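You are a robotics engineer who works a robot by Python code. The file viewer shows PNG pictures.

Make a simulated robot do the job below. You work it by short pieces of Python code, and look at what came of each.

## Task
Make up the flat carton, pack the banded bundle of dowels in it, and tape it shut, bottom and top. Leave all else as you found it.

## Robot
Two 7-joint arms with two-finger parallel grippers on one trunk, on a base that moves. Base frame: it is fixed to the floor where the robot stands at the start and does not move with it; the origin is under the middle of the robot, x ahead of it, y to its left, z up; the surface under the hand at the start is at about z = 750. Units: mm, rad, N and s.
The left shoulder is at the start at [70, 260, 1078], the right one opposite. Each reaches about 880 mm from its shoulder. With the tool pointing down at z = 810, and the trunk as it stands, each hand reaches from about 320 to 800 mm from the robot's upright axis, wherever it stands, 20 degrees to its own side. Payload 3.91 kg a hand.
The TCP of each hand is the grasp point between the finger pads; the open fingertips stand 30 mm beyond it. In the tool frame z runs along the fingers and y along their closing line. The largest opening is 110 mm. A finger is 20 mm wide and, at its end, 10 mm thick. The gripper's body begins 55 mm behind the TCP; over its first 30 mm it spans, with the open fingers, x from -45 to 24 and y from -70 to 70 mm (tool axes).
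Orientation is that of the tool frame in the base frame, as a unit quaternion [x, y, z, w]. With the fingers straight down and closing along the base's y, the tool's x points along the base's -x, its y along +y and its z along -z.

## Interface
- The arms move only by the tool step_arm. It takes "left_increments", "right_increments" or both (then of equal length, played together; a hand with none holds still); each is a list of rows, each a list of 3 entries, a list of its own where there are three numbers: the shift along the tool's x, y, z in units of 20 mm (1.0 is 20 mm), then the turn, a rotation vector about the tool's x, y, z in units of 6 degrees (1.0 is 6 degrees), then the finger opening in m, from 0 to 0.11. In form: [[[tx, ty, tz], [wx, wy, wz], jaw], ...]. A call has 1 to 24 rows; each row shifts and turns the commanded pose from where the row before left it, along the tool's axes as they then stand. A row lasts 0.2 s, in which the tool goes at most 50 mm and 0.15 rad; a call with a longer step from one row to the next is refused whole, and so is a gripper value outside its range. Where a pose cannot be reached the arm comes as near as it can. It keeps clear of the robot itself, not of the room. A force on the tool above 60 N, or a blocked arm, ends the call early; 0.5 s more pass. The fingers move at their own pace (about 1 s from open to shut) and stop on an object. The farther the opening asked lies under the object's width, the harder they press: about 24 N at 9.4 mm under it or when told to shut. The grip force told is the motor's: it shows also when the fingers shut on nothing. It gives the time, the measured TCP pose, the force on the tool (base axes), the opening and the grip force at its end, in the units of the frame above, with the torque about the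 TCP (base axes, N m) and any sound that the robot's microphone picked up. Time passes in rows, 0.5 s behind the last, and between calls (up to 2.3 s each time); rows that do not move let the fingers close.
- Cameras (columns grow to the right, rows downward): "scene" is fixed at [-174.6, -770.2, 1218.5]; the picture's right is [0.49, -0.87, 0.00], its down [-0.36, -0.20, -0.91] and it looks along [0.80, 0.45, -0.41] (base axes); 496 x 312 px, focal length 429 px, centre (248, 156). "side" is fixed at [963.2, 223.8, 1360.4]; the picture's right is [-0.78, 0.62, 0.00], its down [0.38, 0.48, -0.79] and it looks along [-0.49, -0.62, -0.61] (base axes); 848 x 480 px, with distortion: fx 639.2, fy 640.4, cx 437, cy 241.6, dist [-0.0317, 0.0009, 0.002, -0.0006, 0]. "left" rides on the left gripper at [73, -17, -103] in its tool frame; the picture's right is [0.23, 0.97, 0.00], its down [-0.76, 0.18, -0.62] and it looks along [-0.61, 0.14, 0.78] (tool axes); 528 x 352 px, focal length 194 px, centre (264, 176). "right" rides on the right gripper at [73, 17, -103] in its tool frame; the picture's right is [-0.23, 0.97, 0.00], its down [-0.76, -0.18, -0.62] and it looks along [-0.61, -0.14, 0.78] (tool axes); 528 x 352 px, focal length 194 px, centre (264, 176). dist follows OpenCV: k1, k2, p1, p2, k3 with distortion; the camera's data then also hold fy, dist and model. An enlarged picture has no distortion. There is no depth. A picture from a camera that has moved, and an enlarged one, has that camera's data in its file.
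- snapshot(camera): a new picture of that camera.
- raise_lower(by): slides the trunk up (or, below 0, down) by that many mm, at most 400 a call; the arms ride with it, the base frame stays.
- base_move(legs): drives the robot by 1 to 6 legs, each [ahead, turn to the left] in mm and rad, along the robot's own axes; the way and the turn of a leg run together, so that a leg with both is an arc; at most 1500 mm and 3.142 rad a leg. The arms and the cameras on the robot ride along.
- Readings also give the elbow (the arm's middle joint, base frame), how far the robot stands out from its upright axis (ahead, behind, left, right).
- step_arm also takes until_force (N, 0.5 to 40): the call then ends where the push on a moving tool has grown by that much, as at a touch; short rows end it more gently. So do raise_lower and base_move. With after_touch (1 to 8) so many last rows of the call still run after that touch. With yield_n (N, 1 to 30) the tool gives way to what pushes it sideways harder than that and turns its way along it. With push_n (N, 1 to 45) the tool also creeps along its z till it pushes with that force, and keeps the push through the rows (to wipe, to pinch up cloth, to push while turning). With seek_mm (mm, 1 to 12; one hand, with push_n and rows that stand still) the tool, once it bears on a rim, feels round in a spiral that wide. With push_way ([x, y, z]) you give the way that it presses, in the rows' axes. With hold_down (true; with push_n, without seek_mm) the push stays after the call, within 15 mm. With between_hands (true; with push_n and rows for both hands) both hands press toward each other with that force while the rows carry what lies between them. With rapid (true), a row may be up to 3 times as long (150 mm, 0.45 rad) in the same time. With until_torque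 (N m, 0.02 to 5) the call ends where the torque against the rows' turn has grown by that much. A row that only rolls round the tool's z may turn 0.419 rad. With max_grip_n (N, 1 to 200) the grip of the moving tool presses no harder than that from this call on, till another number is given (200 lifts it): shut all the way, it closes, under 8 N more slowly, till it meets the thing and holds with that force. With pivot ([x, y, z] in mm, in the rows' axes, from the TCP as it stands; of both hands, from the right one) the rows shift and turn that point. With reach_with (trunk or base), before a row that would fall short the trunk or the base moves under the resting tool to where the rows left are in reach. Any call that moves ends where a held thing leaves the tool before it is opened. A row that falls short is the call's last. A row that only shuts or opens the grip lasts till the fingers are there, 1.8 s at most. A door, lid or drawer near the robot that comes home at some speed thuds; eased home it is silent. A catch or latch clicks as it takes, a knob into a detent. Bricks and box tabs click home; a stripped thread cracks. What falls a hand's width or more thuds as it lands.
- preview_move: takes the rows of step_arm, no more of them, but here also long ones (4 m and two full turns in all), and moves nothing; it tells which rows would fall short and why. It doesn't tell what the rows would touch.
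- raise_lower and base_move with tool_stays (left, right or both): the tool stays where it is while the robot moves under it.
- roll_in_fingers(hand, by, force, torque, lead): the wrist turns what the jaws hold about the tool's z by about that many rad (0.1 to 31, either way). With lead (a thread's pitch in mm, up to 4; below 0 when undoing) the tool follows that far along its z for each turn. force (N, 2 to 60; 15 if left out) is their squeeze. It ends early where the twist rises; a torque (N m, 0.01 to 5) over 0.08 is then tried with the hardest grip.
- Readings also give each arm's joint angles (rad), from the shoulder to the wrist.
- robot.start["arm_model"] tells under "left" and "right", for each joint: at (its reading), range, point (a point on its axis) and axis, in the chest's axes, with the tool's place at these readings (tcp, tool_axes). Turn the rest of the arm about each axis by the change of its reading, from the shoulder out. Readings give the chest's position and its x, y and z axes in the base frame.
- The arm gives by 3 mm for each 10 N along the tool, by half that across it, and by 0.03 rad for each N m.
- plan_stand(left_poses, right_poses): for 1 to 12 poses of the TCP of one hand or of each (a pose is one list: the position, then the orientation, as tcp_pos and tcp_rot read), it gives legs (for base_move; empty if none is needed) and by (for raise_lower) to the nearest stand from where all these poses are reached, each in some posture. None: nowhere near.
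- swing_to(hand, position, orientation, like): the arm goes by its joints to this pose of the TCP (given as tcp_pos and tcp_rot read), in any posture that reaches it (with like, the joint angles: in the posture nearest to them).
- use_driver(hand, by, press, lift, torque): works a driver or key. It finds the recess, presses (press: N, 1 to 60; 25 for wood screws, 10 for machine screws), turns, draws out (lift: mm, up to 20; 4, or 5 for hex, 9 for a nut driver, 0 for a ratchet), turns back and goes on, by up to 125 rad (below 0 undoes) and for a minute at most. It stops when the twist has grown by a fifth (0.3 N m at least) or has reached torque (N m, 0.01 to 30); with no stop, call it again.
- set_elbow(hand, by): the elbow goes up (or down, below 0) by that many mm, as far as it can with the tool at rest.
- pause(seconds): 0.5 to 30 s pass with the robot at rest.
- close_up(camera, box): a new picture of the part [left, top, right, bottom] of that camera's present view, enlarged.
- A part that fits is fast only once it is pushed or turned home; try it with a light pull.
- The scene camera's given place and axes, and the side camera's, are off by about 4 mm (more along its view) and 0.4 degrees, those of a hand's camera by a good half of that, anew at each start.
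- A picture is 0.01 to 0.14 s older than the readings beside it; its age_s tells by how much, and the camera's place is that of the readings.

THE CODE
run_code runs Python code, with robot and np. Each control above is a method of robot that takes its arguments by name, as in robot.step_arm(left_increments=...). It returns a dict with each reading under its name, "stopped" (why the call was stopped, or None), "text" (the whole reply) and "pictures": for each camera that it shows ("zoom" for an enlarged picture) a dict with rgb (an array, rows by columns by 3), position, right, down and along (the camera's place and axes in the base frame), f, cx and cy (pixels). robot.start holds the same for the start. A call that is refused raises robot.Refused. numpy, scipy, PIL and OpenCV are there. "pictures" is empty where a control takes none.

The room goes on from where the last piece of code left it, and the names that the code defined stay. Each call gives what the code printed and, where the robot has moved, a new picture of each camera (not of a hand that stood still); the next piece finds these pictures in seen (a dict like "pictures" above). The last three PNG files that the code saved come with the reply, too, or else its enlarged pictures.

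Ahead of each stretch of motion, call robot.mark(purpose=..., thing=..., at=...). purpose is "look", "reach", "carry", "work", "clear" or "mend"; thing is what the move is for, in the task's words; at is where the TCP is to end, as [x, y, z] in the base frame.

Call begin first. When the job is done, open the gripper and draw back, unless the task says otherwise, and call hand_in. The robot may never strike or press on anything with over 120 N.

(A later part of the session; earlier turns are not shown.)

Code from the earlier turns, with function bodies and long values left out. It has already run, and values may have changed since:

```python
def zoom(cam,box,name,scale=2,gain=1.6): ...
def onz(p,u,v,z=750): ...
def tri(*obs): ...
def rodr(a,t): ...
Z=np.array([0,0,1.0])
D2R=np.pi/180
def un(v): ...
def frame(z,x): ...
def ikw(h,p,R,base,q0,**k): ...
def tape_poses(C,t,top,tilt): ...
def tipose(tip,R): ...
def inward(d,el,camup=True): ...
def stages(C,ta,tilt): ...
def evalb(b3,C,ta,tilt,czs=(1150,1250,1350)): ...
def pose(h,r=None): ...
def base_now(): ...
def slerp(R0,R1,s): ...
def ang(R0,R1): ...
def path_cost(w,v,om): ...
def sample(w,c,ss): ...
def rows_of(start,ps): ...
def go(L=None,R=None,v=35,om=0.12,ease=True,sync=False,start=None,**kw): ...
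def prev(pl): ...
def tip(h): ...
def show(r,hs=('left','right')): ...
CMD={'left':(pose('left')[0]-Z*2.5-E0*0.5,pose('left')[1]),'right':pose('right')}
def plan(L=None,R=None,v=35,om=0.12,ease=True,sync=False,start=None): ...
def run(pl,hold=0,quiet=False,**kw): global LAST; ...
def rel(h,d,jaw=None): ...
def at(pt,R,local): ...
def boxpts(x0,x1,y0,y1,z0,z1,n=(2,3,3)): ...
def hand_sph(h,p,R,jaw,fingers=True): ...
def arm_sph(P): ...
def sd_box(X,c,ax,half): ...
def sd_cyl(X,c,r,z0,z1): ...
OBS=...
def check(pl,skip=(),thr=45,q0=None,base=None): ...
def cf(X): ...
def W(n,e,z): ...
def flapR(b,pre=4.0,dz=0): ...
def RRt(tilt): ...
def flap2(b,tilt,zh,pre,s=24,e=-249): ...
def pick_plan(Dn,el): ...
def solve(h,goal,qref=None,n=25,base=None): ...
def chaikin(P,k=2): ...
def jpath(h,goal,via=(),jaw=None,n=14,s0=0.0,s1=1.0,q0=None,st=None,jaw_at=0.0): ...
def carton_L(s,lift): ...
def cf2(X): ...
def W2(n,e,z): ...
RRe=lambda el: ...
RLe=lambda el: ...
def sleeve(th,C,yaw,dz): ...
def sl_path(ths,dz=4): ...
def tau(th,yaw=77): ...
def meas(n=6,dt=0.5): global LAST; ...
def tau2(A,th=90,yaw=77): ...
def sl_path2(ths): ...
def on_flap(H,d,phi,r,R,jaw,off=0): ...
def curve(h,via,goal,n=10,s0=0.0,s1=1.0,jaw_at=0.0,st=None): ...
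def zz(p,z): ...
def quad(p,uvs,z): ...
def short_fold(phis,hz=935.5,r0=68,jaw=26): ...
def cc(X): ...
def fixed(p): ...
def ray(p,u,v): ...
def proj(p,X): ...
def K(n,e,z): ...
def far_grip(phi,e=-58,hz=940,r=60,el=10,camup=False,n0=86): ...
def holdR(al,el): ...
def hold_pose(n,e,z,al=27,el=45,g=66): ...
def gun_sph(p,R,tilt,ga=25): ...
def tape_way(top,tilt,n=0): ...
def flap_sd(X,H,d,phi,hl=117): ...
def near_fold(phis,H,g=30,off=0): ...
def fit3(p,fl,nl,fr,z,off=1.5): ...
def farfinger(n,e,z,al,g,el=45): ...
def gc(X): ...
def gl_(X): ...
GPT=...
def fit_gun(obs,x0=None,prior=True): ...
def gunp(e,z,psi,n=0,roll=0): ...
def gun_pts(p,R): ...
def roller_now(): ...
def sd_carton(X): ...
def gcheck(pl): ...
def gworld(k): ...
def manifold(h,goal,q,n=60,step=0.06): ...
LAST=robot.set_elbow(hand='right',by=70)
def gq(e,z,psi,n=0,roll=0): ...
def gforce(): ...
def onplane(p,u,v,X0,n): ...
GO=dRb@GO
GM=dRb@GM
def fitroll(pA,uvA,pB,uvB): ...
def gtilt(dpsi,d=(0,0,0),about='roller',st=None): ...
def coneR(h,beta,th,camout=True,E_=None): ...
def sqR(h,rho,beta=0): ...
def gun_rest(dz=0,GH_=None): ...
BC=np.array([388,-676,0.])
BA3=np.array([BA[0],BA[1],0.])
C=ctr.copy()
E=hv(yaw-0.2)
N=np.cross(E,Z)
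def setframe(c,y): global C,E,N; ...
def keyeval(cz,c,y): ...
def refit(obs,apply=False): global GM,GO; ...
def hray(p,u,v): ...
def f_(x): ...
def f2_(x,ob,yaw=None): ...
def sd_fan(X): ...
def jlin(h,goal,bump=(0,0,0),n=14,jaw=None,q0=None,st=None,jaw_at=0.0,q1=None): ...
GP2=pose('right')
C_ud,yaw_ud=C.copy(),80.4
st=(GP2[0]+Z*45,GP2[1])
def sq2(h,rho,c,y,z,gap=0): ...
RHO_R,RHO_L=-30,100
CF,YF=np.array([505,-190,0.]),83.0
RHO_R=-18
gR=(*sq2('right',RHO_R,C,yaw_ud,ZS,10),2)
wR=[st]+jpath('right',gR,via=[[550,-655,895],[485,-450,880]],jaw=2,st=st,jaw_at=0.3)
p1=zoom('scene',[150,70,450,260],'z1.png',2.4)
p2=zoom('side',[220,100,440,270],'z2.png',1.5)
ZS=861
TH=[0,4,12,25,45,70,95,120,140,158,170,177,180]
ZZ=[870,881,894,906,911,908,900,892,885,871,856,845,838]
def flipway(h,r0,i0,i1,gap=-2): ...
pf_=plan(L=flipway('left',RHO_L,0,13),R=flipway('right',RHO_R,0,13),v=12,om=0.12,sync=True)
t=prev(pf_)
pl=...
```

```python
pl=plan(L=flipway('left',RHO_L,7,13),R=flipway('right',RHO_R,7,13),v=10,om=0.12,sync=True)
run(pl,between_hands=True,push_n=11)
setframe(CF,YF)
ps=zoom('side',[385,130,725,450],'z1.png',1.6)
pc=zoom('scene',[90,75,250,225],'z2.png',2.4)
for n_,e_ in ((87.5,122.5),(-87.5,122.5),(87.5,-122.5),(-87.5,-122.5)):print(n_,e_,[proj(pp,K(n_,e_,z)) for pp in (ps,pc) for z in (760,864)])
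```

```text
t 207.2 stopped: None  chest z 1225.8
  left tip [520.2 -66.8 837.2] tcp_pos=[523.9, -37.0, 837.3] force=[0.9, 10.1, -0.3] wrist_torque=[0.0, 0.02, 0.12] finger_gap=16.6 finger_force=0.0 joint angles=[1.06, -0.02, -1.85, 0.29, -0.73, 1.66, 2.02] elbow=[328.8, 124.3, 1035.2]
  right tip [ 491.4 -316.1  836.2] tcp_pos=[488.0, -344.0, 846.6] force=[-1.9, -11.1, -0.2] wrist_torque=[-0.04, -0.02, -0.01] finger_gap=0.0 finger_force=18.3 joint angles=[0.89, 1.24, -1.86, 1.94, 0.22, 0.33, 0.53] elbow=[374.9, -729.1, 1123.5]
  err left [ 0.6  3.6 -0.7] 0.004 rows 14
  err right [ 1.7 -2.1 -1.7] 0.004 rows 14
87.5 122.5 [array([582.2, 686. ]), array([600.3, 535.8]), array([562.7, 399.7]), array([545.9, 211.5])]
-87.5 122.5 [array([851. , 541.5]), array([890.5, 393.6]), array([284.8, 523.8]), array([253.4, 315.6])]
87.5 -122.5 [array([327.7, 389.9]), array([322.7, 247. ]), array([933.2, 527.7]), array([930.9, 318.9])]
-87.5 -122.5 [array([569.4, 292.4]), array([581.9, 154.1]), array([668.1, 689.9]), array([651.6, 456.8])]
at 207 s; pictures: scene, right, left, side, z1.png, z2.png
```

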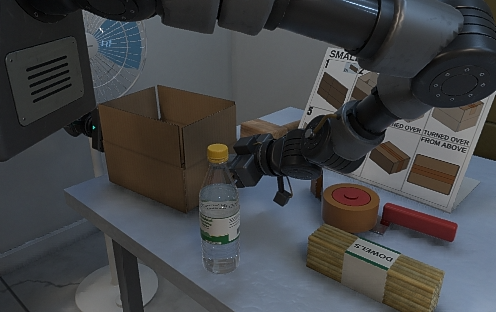

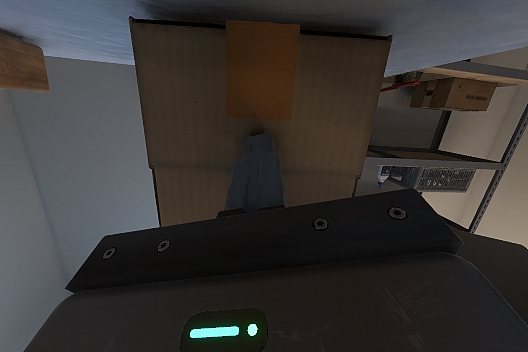

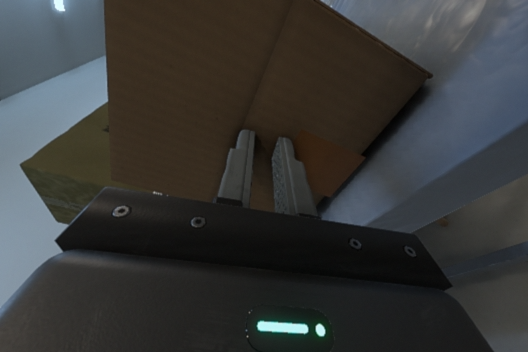

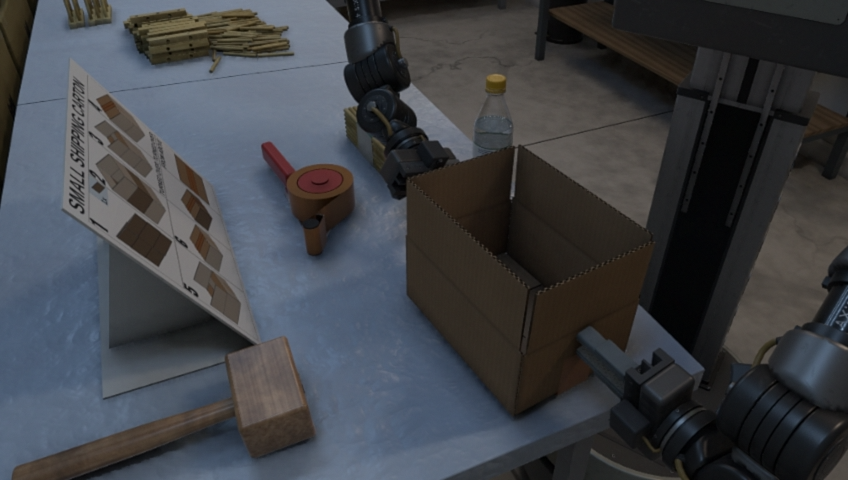

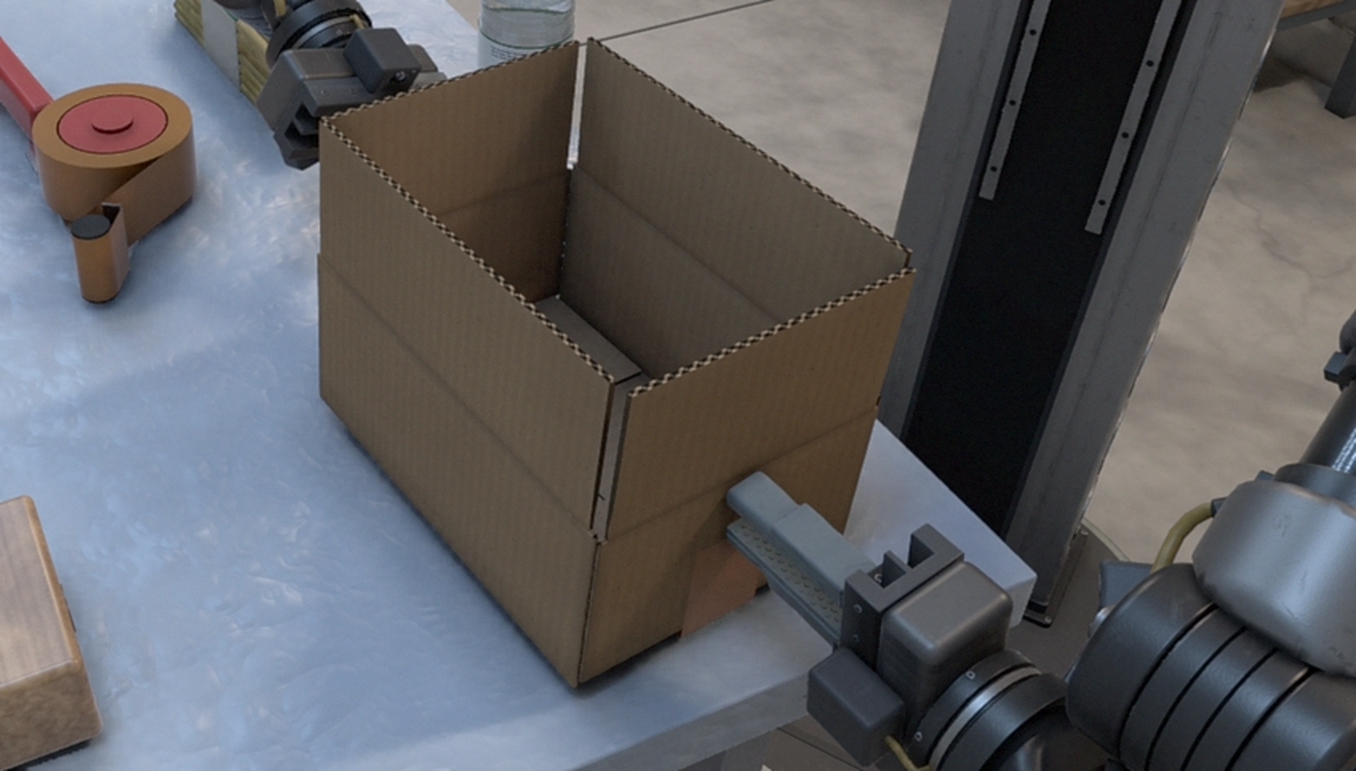

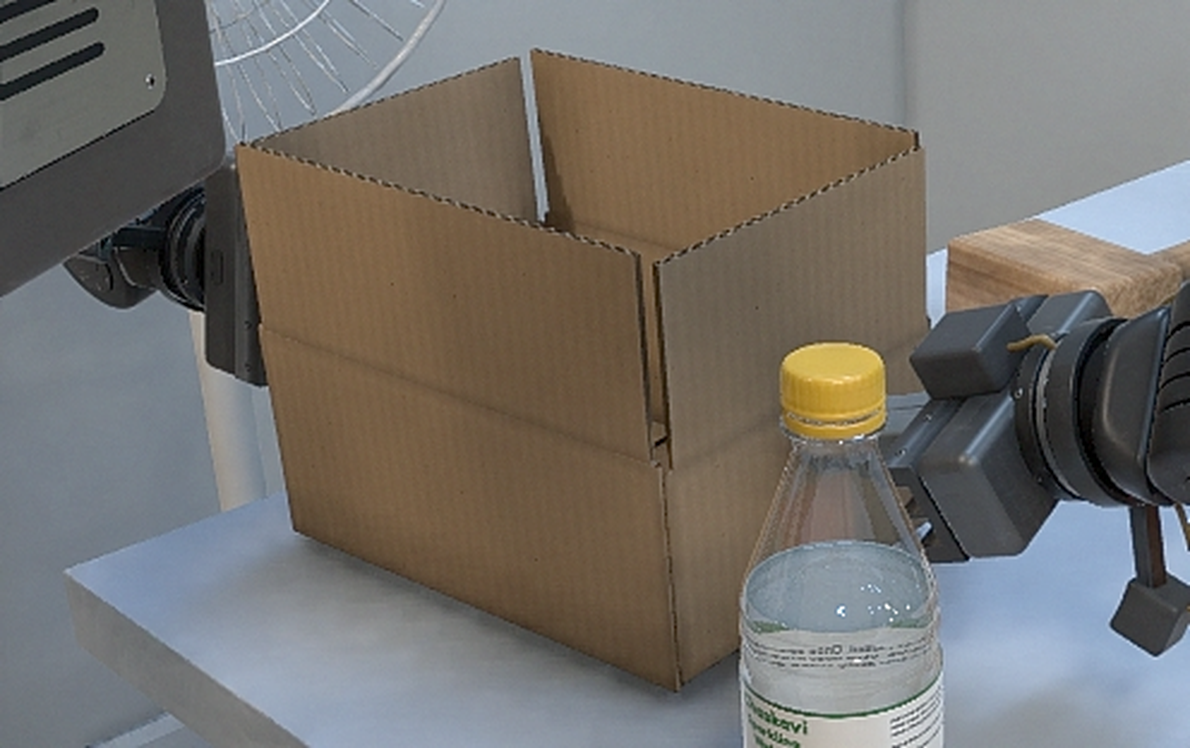

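```python
robot.mark(purpose='carry',thing='carton onto the table',at=(CMD['right'][0]-Z*8).tolist())
run(plan(L=[rel('left',-Z*8.5)],R=[rel('right',-Z*8)],v=3,sync=True),between_hands=True,push_n=8)
if LAST['left_force'][2]+LAST['right_force'][2]>-0.3:
    CMD['left']=pose('left');CMD['right']=pose('right')
    gB=(BC+BA3*6+Z*870,frame(-Z,-BA3),84)
    st=(CMD['right'][0]-E*18+Z*4,CMD['right'][1])
    wR=[st]+jpath('right',gB,via=[[470,-460,930],[420,-630,930]],jaw=84,st=st,jaw_at=0.2)
    pL,RL=CMD['left'];wL=[(pL+E*6,RL),tipose(tip('left')+E*20+Z*10,rodr(N,10*D2R)@RL)]
    print(wL[-1][1][:,2])
    pl=plan(L=wL+[wL[-1]]*(len(wR)-2),R=wR,v=38,om=0.14,sync=True);check(pl,thr=70);print(prev(pl))
```

```text
t 208.6 stopped: None  chest z 1225.8
  left tip [521.3 -67.2 828.4] tcp_pos=[525.0, -37.4, 828.5] force=[1.4, 8.2, 0.1] wrist_torque=[-0.02, 0.07, 0.06] finger_gap=16.7 finger_force=0.0 joint angles=[1.03, -0.03, -1.86, 0.25, -0.61, 1.68, 2.11] elbow=[323.4, 120.8, 1023.8]
  right tip [ 490.3 -316.1  830.6] tcp_pos=[486.9, -344.1, 840.9] force=[-2.1, -8.0, -0.7] wrist_torque=[0.02, 0.05, 0.02] finger_gap=0.0 finger_force=18.2 joint angles=[0.87, 1.22, -1.86, 1.91, 0.23, 0.34, 0.53] elbow=[377.6, -726.9, 1115.1]
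  err left [ 1.7  3.2 -1. ] 0.005 rows 5
  err right [ 0.6 -2.2  0.6] 0.003 rows 5
at 209 s; pictures: scene, right, left, side
```

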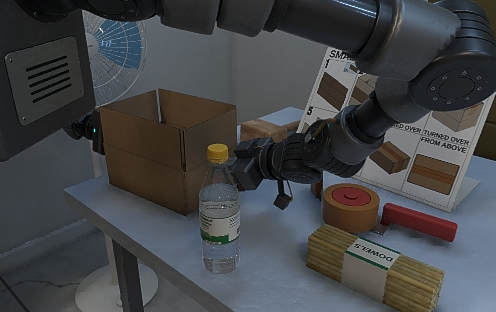

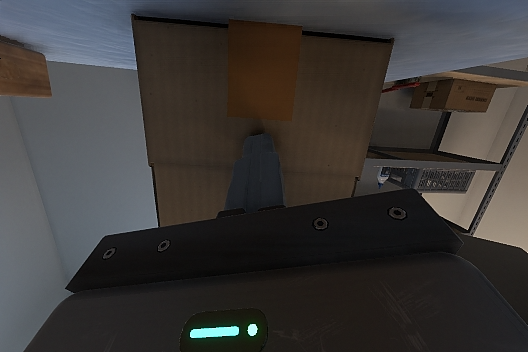

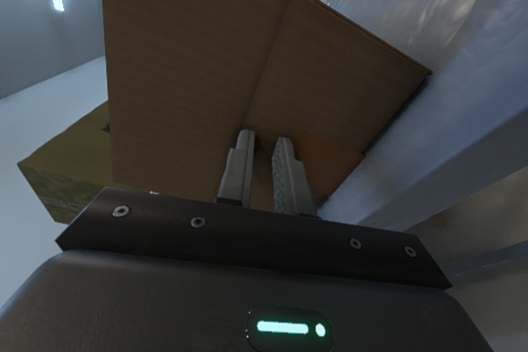

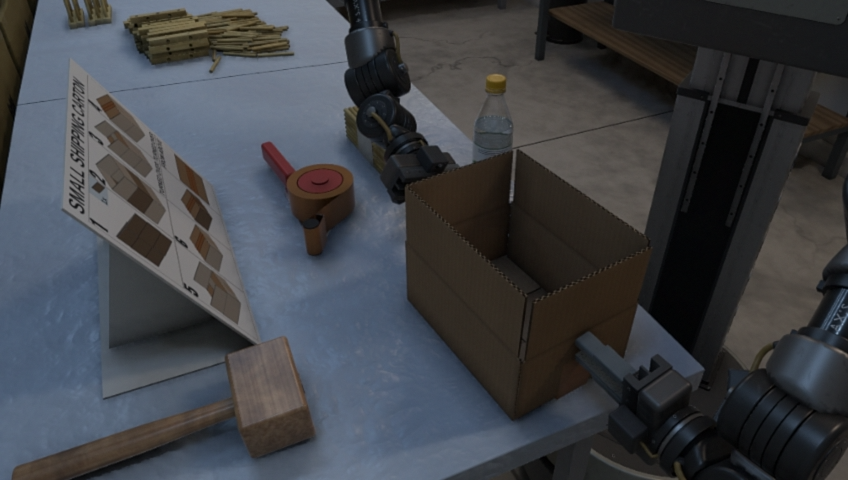

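```python
pr=seen['right'];pl0=seen['left']
print([cc(onplane(pr,u,v,K(0,-123,0),E)) for u,v in ((132,14),(394,38),(263,22),(149,165),(361,177))],cc(onplane(pl0,432,72,K(0,123.5,0),E)))
p1=zoom('scene',[290,200,460,312],'z1.png',2.4)
for a_ in (-100,100):
    for b_ in (-27.5,27.5):print(a_,b_,proj(p1,BC+BA3*a_+np.cross(BA3,Z)*b_+Z*812))
gB=(BC+BA3*6+Z*870,frame(-Z,-BA3),84)
pR,RR=CMD['right'];pL,RL=CMD['left']
st=(pR-E*22+Z*4,RR)
wR=[(pR-E*1-Z*1.5,RR),(pR-E*8-Z*1.5,RR),st]+jpath('right',gB,via=[[470,-460,930],[420,-630,930]],jaw=84,st=st,jaw_at=0.2)
wL=[(pL+E*1-Z*1,RL),(pL+E*8-Z*1,RL),(pL+E*22+Z*6,rodr(N,5*D2R)@RL)]
print(wL[-1][1][:,2])
pl=plan(L=wL+[wL[-1]]*(len(wR)-3),R=wR,v=38,om=0.14,sync=True);check(pl,thr=70);print(prev(pl))
```

```text
[array([  95. , -123. ,  752.4]), array([ -81.2, -123. ,  750.6]), array([  10. , -123. ,  749.3]), array([  95.1, -123. ,  854.1]), array([ -82.3, -123. ,  852.5])] [-86.3 123.5 753.7]
-100 -27.5 [986.2 603.9]
-100 27.5 [1068.8  467.2]
100 -27.5 [145.7 243. ]
100 27.5 [259.7 146.7]
[-0.1 -1.  -0.1]
clear {'l.hand-table': (59, 0), 'r.hand-bottle': (60, 0), 'r.hand-table': (33, 0), 'r.arm-dowels': (55, 0), 'r.arm-gun': (59, 0), 'r.hand-gun': (45, 1), 'arms': (270, 0), 'r.hand-dowels': (29, 11)} of 12 ikerr {'left': 0, 'right': 0} {'left': [1.09, 0.12, -1.81, 0.53, -0.63, 1.47, 2.14], 'right': [0.91, 1.78, -1.49, 2.21, -1.03, -0.21, 0.86]}
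every row is in reach
at 209 s; pictures: scene, side, z1.png
```

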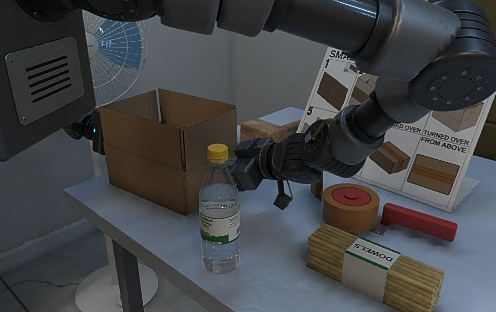

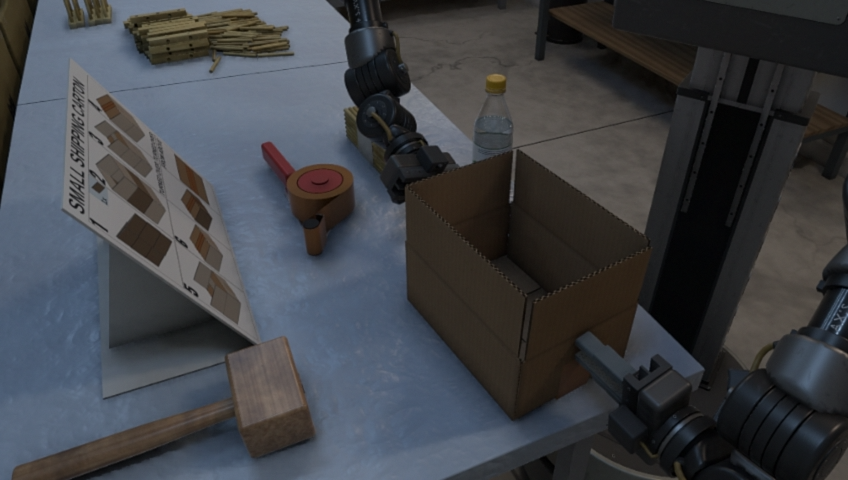

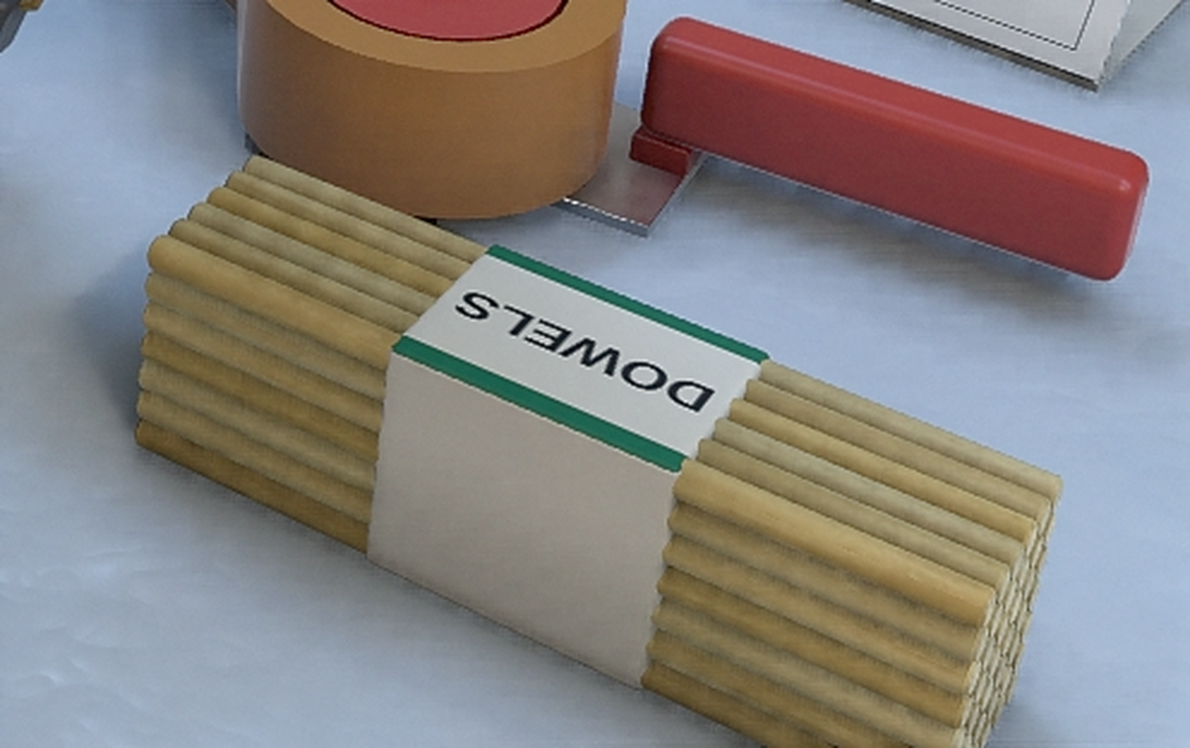

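```python
def cat(*pls):
    out={}
    for h in pls[0]: out[h]=(pls[0][h][0],[x for p in pls for x in p[h][1]])
    return out
pa=plan(L=wL[:2],R=wR[:2],v=4,sync=True,ease=False)
pb=plan(L=[wL[-1]]*(len(wR)-2),R=wR[2:],v=36,om=0.14,sync=True,start={'left':wL[1],'right':wR[1]})
robot.mark(purpose='reach',thing='banded bundle of dowels',at=(BC+BA3*6+Z*803).tolist())
run(cat(pa,pb))
ps=zoom('side',[385,130,725,450],'z1.png',1.6)
pc=zoom('scene',[90,75,250,225],'z2.png',2.4)
pr=zoom('right',[0,0,528,352],'z3.png',2.2)
for a_ in (-100,-35,35):
    for b_ in (-27.5,27.5):print(a_,b_,proj(pr,BC+BA3*a_+np.cross(BA3,Z)*b_+Z*812))
```

```text
t 212.3 stopped: None  chest z 1224.6
  left tip [522.5 -51.1 833.6] tcp_pos=[526.3, -21.4, 836.1] force=[1.0, 0.0, 0.9] wrist_torque=[-0.01, -0.02, 0.01] finger_gap=16.7 finger_force=0.1 joint angles=[1.09, 0.09, -1.82, 0.49, -0.65, 1.5, 2.1] elbow=[324.6, 168.8, 1046.6]
  right tip [ 391.2 -670.4  837.8] tcp_pos=[391.2, -670.4, 867.8] force=[0.1, -0.2, 0.5] wrist_torque=[0.02, -0.03, 0.0] finger_gap=84.2 finger_force=0.1 joint angles=[1.06, 1.78, -1.6, 2.2, -1.07, -0.22, 0.84] elbow=[235.9, -804.4, 1248.6]
  err left [ 0.3 -2.6  0.6] 0.006 rows 16
  err right [ 2.2 -0.3 -2.2] 0.004 rows 16
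-100 -27.5 [ 608.8 -133.1]
-100 27.5 [399.9 -59.6]
-35 -27.5 [644.9 160.1]
-35 27.5 [489.1 199.2]
35 -27.5 [666.5 335.7]
35 27.5 [544.3 359.1]
at 212 s; pictures: scene, right, left, side, z1.png, z2.png, z3.png
```

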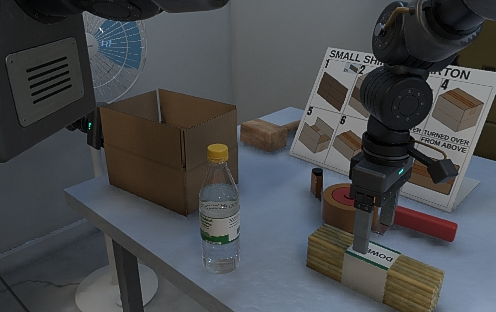

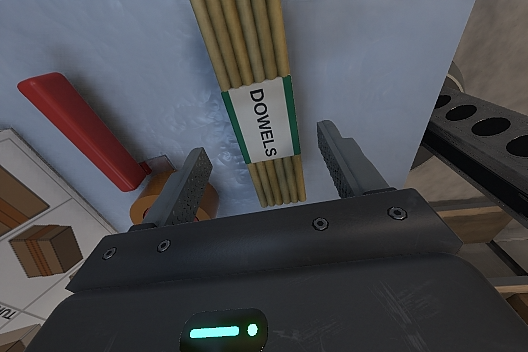

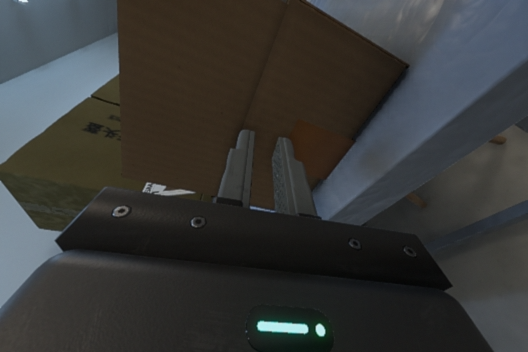

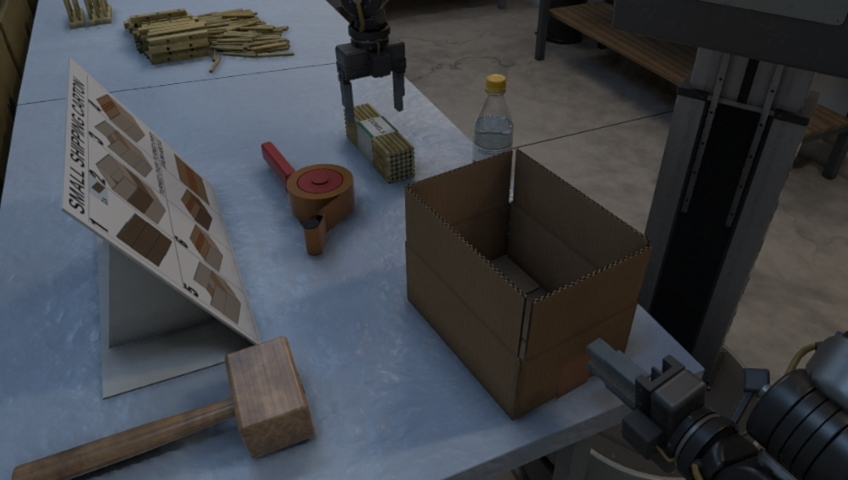

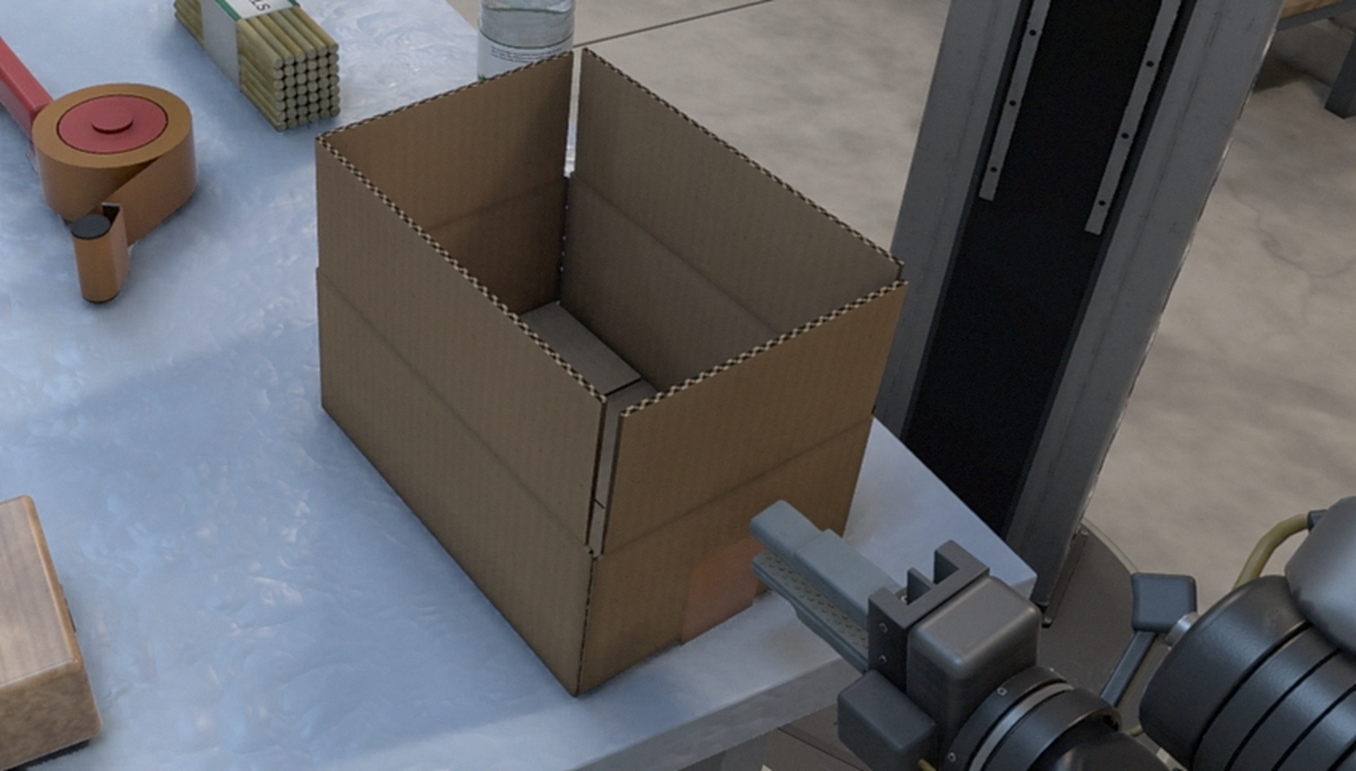

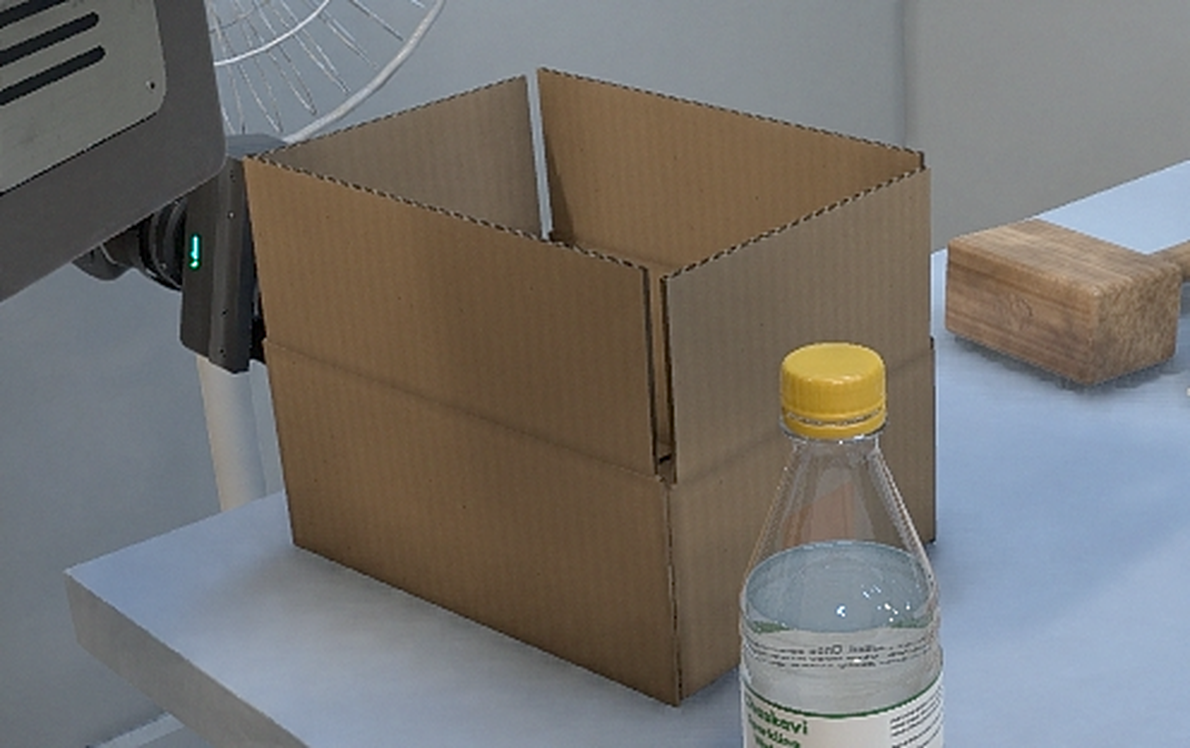

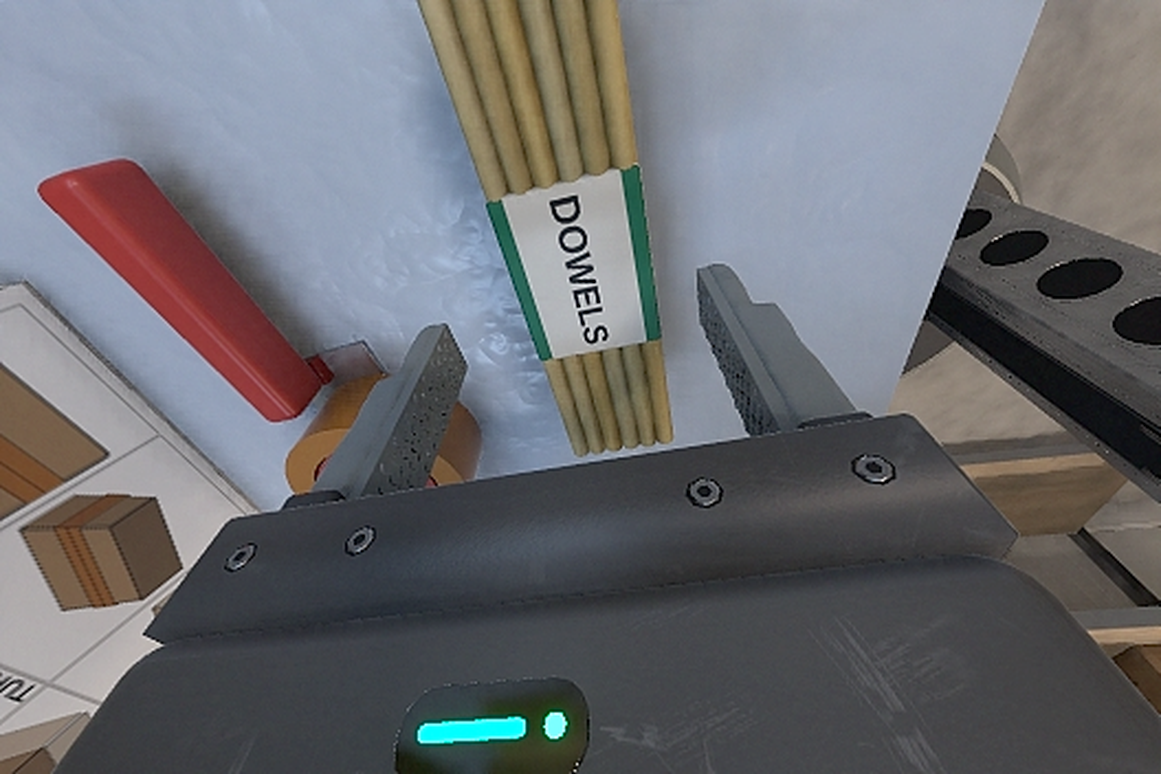

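```python
cs=[tri((ps,*a),(pc,*b)) for a,b in (((603,399),(540,70)),((319,138),(921,153)),((584,50),(644,268)),((901,262),(246,157)))]
for X,r in cs:print(cc(X),r)
Xs=np.array([c[0] for c in cs]);e_=Xs[0]-Xs[1]+Xs[3]-Xs[2];n_=Xs[0]-Xs[3]+Xs[1]-Xs[2]
print('yaw',np.arctan2(e_[1],e_[0])/D2R,np.arctan2(n_[1],n_[0])/D2R+90)
setframe(Xs.mean(0),np.arctan2(e_[1],e_[0])/D2R);print(C)
print('hinge',cc(tri((ps,570,175),(pc,667,480))[0]),cc(tri((ps,317,268),(pc,933,339))[0]),cc(onz(ps,593,552,855)),cc(onz(pc,265,340,855)))
bb=[onz(pr,u,v,812) for u,v in ((487,203),(639,164),(661,339),(542,361))];BC=zz(np.mean(bb,0),0);print(BC,un(bb[3]+bb[2]-bb[0]-bb[1]))
CMD['right']=pose('right')
gB=(BC+BA3*6+Z*803,frame(-Z,-BA3),74)
robot.mark(purpose='reach',thing='banded bundle of dowels',at=gB[0].tolist())
go(R=[gB],v=22,quiet=True)
go(R=[(*CMD['right'],40)])
```

```text
[ 87.2 115.6 938.4] [1.2, 1.2]
[  90.8 -115.8  938.5] [0.3, 0.3]
[ -79.7 -118.4  937.8] [0.7, 0.7]
[-84.9 112.7 938.4] [0.9, 0.9]
yaw 84.10267708199267 83.91375202525597
[ 508.1 -191.9    0. ]
hinge [ -86.  -119.8  851.5] [  86.5 -120.7  852.6] [ 89.3 121.9 855. ] [-90.3 117.2 855. ]
[ 389.9 -675.4    0. ] [0.2 1.  0. ]
  err right [ 1.5  1.2 -0.3] 0.004 rows 5
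t 214.4 stopped: None  chest z 1224.6
  left tip [522.5 -51.3 833.6] tcp_pos=[526.3, -21.6, 836.1] force=[0.4, -0.4, -0.3] mean force=[0.28, -0.06, 0.16] wrist_torque=[0.01, 0.01, 0.01] finger_gap=16.7 finger_force=0.1 joint angles=[1.09, 0.09, -1.82, 0.49, -0.65, 1.5, 2.1] elbow=[324.6, 168.8, 1046.6]
  right tip [ 392.5 -668.4  772.6] tcp_pos=[392.5, -668.4, 802.6] force=[0.3, -0.1, -0.4] mean force=[0.05, -0.05, -0.18] wrist_torque=[-0.01, 0.09, -0.04] finger_gap=53.9 finger_force=24.4 joint angles=[0.96, 1.67, -1.74, 2.08, -0.84, -0.3, 0.77] elbow=[271.8, -797.7, 1224.6]
  err right [ 1.6  1.1 -0.4] 0.004 rows 1
at 214 s; pictures: scene, right, side
```

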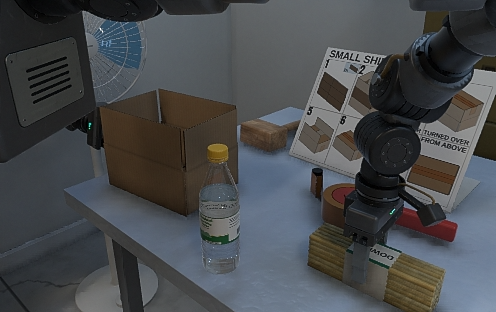

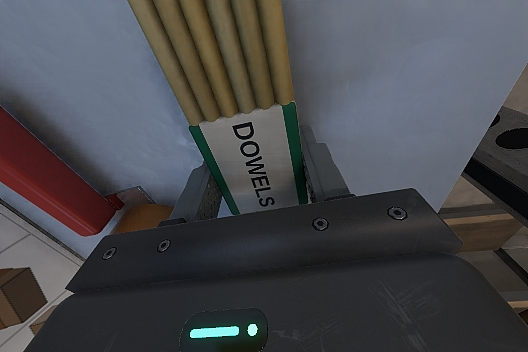

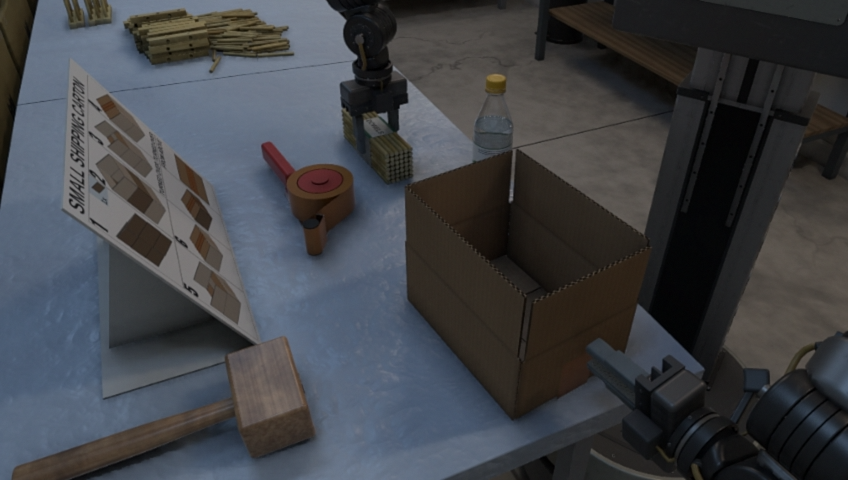

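```python
OBS.pop('dowels');TOP=853.5;HL,HS=853.0,848.5
BPTS=boxpts(-93,107,-27.5,27.5,-10,52.3,(11,3,3))
def sd_open(X):
    return np.min([sd_box(X,K(s*86,0,844),[N,E,Z],np.array([1.6,121,94.3])) for s in (1,-1)]+[sd_box(X,K(0,s*120.5,844),[N,E,Z],np.array([86,1.6,94.3])) for s in (1,-1)],0)
CMD['right']=pose('right')
RB=frame(-Z,-E);gU=(K(0,9,1003),RB)
wR=curve('right',[CMD['right'][0]+Z*150,[430,-530,1030],K(0,-60,1035),K(0,9,1030)],gU,n=16,s0=0.1,s1=0.8)
pl=plan(R=wR,v=40,om=0.12);full=plan(R=wR+[(K(0,9,809),RB)],v=40)
check(full,thr=70);t=prev(full);print(t)
dd=[(round(sd_open(s[0]+BPTS@s[1].T).min()),round(OBS['bottle'](s[0]+BPTS@s[1].T).min()),round((sd_open(hand_sph('right',s[0],s[1],70)[0])-hand_sph('right',*s)[1]).min())) for s in full['right'][1]];print(dd)
if t.startswith('every') and min(min(d) for d in dd)>10:
    robot.mark(purpose='carry',thing='banded bundle of dowels into the carton',at=K(0,9,809).tolist())
    run(pl)
    ps=zoom('side',[350,40,725,400],'z1.png',1.6);pc=zoom('scene',[90,20,260,200],'z2.png',2.4);print(cc(pose('right')[0]))
```

```text
clear {'arms': (90, 22)} of 23 ikerr {'left': 0, 'right': 240} {'right': [-1.12, 2.54, 0.73, 2.26, -0.71, -0.18, 1.84]}
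right hand would fall short: row 15, 16, 17, 18, 19, 20, 21, 22, 23 (row 15: joint 1, 2 at its end (1 is at the shoulder); short by 18.0 mm and 0.0 rad; another posture of the arm reaches the last pose; with reach_with the robot looks for a place from which the rows are in reach)
[(269, 114, 318), (269, 114, 318), (266, 112, 315), (253, 102, 307), (229, 91, 291), (197, 77, 270), (163, 74, 246), (128, 77, 213), (93, 82, 178), (62, 87, 144), (42, 93, 112), (43, 99, 84), (43, 105, 67), (43, 120, 65), (43, 143, 75), (42, 169, 75), (26, 187, 60), (17, 187, 40), (17, 182, 39), (17, 182, 30), (17, 182, 27), (17, 182, 27), (17, 182, 27)]
at 214 s; pictures: scene, side
```

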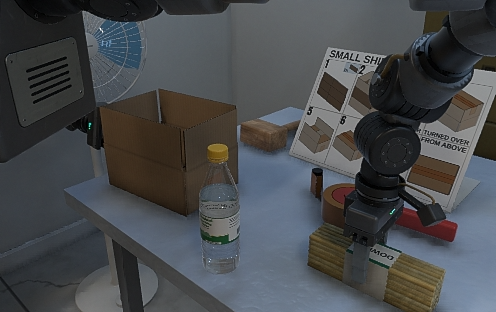

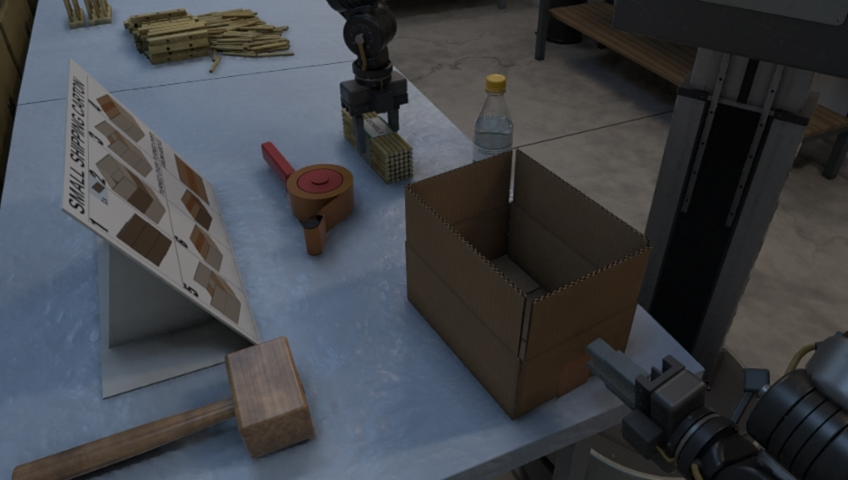

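```python
def qtrace(pl,h='right',k=3):
    q=np.array(LAST[h+'_joint angles'])
    for i,s in enumerate(pl[h][1]):
        q,ep,er,P=ikw(h,*s[:2],base_now(),q,cen=0.03)
        if i%k==0:print('   ',i,np.round(s[0]),np.round(q,2).tolist(),round(ep+300*er))
p0=CMD['right'][0]
cands={'A':[p0+Z*90,[490,-610,930],[530,-490,1025],K(5,-60,1030),K(0,9,1028)],
       'B':[p0+Z*90,[470,-590,920],[505,-480,1025],K(0,-60,1030),K(0,9,1028)]}
for k,via in cands.items():
    wR=curve('right',via,gU,n=18,s0=0.1,s1=0.8);full=plan(R=wR+[(K(0,9,809),RB)],v=40)
    check(full,thr=70);print(k,prev(full));qtrace(full)
    print(np.min([(round(sd_open(s[0]+BPTS@s[1].T).min()),round(OBS['bottle'](s[0]+BPTS@s[1].T).min()),round(OBS['gun'](s[0]+BPTS@s[1].T).min())) for s in full['right'][1][:15]],0))
```

```text
clear {'arms': (90, 22)} of 23 ikerr {'left': 0, 'right': 240} {'right': [-1.12, 2.54, 0.73, 2.26, -0.71, -0.18, 1.84]}
A every row is in reach
    0 [ 392. -668.  824.] [0.98, 1.7, -1.68, 2.12, -0.92, -0.28, 0.8] 0
    3 [ 444. -638.  912.] [1.07, 1.66, -1.32, 2.2, -1.35, -0.11, 1.0] 0
    6 [ 507. -560.  970.] [-0.58, 2.0, 0.25, 2.19, -1.07, 0.09, 1.27] 0
    9 [ 523. -456. 1019.] [-0.69, 2.31, 0.46, 2.23, -0.95, 0.21, 1.58] 0
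    12 [ 515. -339. 1028.] [-0.88, 2.53, 0.78, 2.22, -0.97, 0.24, 1.88] 0
    15 [ 508. -222. 1029.] [-1.12, 2.54, 1.21, 2.16, -1.17, 0.23, 1.96] 77
    18 [ 509. -183.  936.] [-1.12, 2.54, 0.94, 2.17, -0.87, 0.08, 1.9] 155
    21 [ 509. -183.  825.] [-1.12, 2.54, 0.68, 2.2, -0.63, -0.08, 1.81] 224
[ 35 114  54]
clear {'arms': (90, 22)} of 23 ikerr {'left': 0, 'right': 0} {'right': [1.52, 0.25, -2.07, 1.71, -1.07, -0.12, 1.86]}
B every row is in reach
    0 [ 392. -668.  824.] [0.98, 1.7, -1.68, 2.12, -0.92, -0.28, 0.8] 0
    3 [ 434. -626.  907.] [1.07, 1.65, -1.33, 2.25, -1.34, -0.14, 1.05] 0
    6 [ 485. -543.  965.] [2.06, 1.34, -2.14, 2.28, -1.44, 0.03, 1.36] 0
    9 [ 502. -445. 1018.] [2.11, 1.03, -2.07, 2.32, -1.37, 0.18, 1.67] 0
    12 [ 503. -331. 1028.] [2.06, 0.7, -2.01, 2.25, -1.25, 0.22, 1.92] 0
    15 [ 506. -216. 1028.] [2.01, 0.39, -1.96, 2.04, -1.2, 0.26, 2.04] 0
    18 [ 509. -183.  934.] [1.8, 0.28, -2.03, 1.91, -1.13, 0.09, 2.01] 0
    21 [ 509. -183.  824.] [1.56, 0.25, -2.08, 1.74, -1.07, -0.09, 1.89] 0
[ 34 104  56]
at 214 s; pictures: scene, side
```

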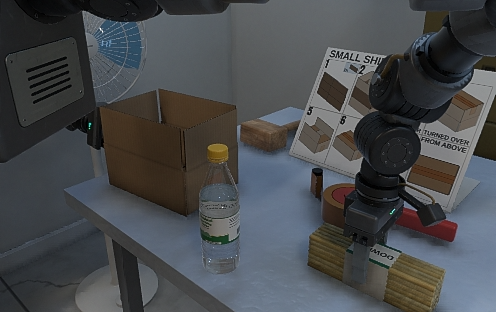

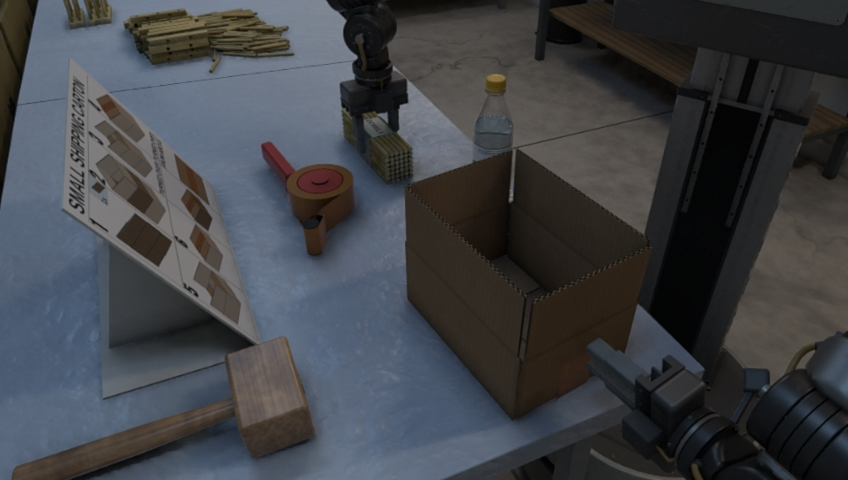

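```python
via=[p0+Z*55,[440,-585,870],[490,-495,985],[503,-430,1028],K(0,-60,1028),K(0,9,1026)]
wR=curve('right',via,gU,n=18,s0=0.1,s1=0.8)
wR=[(w[0],rodr(E,-13*D2R*np.interp(i,[0,1,6,11,16,17],[0,0,1,1,0,0]))@w[1],w[2]) for i,w in enumerate(wR)];print(wR[8][1][:,2])
full=plan(R=wR+[(K(0,9,809),RB)],v=40);pl=plan(R=wR,v=40)
check(full,thr=70);print(prev(full));qtrace(full,k=2)
print(np.min([(round(sd_open(s[0]+BPTS@s[1].T).min()),round(OBS['bottle'](s[0]+BPTS@s[1].T).min()),round(OBS['gun'](s[0]+BPTS@s[1].T).min())) for s in full['right'][1][:15]],0))
```

```text
[ 0.2 -0.  -1. ]
clear {'arms': (90, 21), 'r.hand-gun': (53, 3)} of 22 ikerr {'left': 0, 'right': 7} {'right': [1.53, 0.24, -2.09, 1.71, -1.05, -0.11, 1.87]}
every row is in reach
    0 [ 393. -668.  824.] [0.98, 1.7, -1.68, 2.12, -0.92, -0.28, 0.8] 0
    2 [ 421. -618.  865.] [1.04, 1.63, -1.5, 2.26, -1.16, -0.3, 1.04] 0
    4 [ 454. -560.  905.] [1.15, 1.48, -1.38, 2.4, -1.4, -0.33, 1.35] 0
    6 [ 479. -512.  961.] [1.9, 1.3, -2.0, 2.48, -1.44, -0.25, 1.61] 7
    8 [ 497. -454. 1010.] [2.38, 0.91, -2.54, 2.48, -1.09, -0.14, 1.8] 2
    10 [ 502. -379. 1027.] [2.27, 0.7, -2.32, 2.46, -1.11, -0.06, 2.02] 0
    12 [ 503. -301. 1028.] [2.16, 0.53, -2.16, 2.3, -1.11, 0.09, 2.08] 0
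    14 [ 505. -223. 1027.] [2.07, 0.37, -2.06, 2.08, -1.1, 0.24, 2.07] 0
    16 [ 509. -183.  975.] [1.93, 0.27, -2.06, 1.94, -1.09, 0.19, 2.04] 0
    18 [ 509. -183.  897.] [1.75, 0.25, -2.09, 1.87, -1.07, 0.03, 1.99] 0
    20 [ 509. -183.  825.] [1.58, 0.24, -2.11, 1.75, -1.04, -0.08, 1.9] 0
[28 85 37]
at 214 s; pictures: scene, side
```

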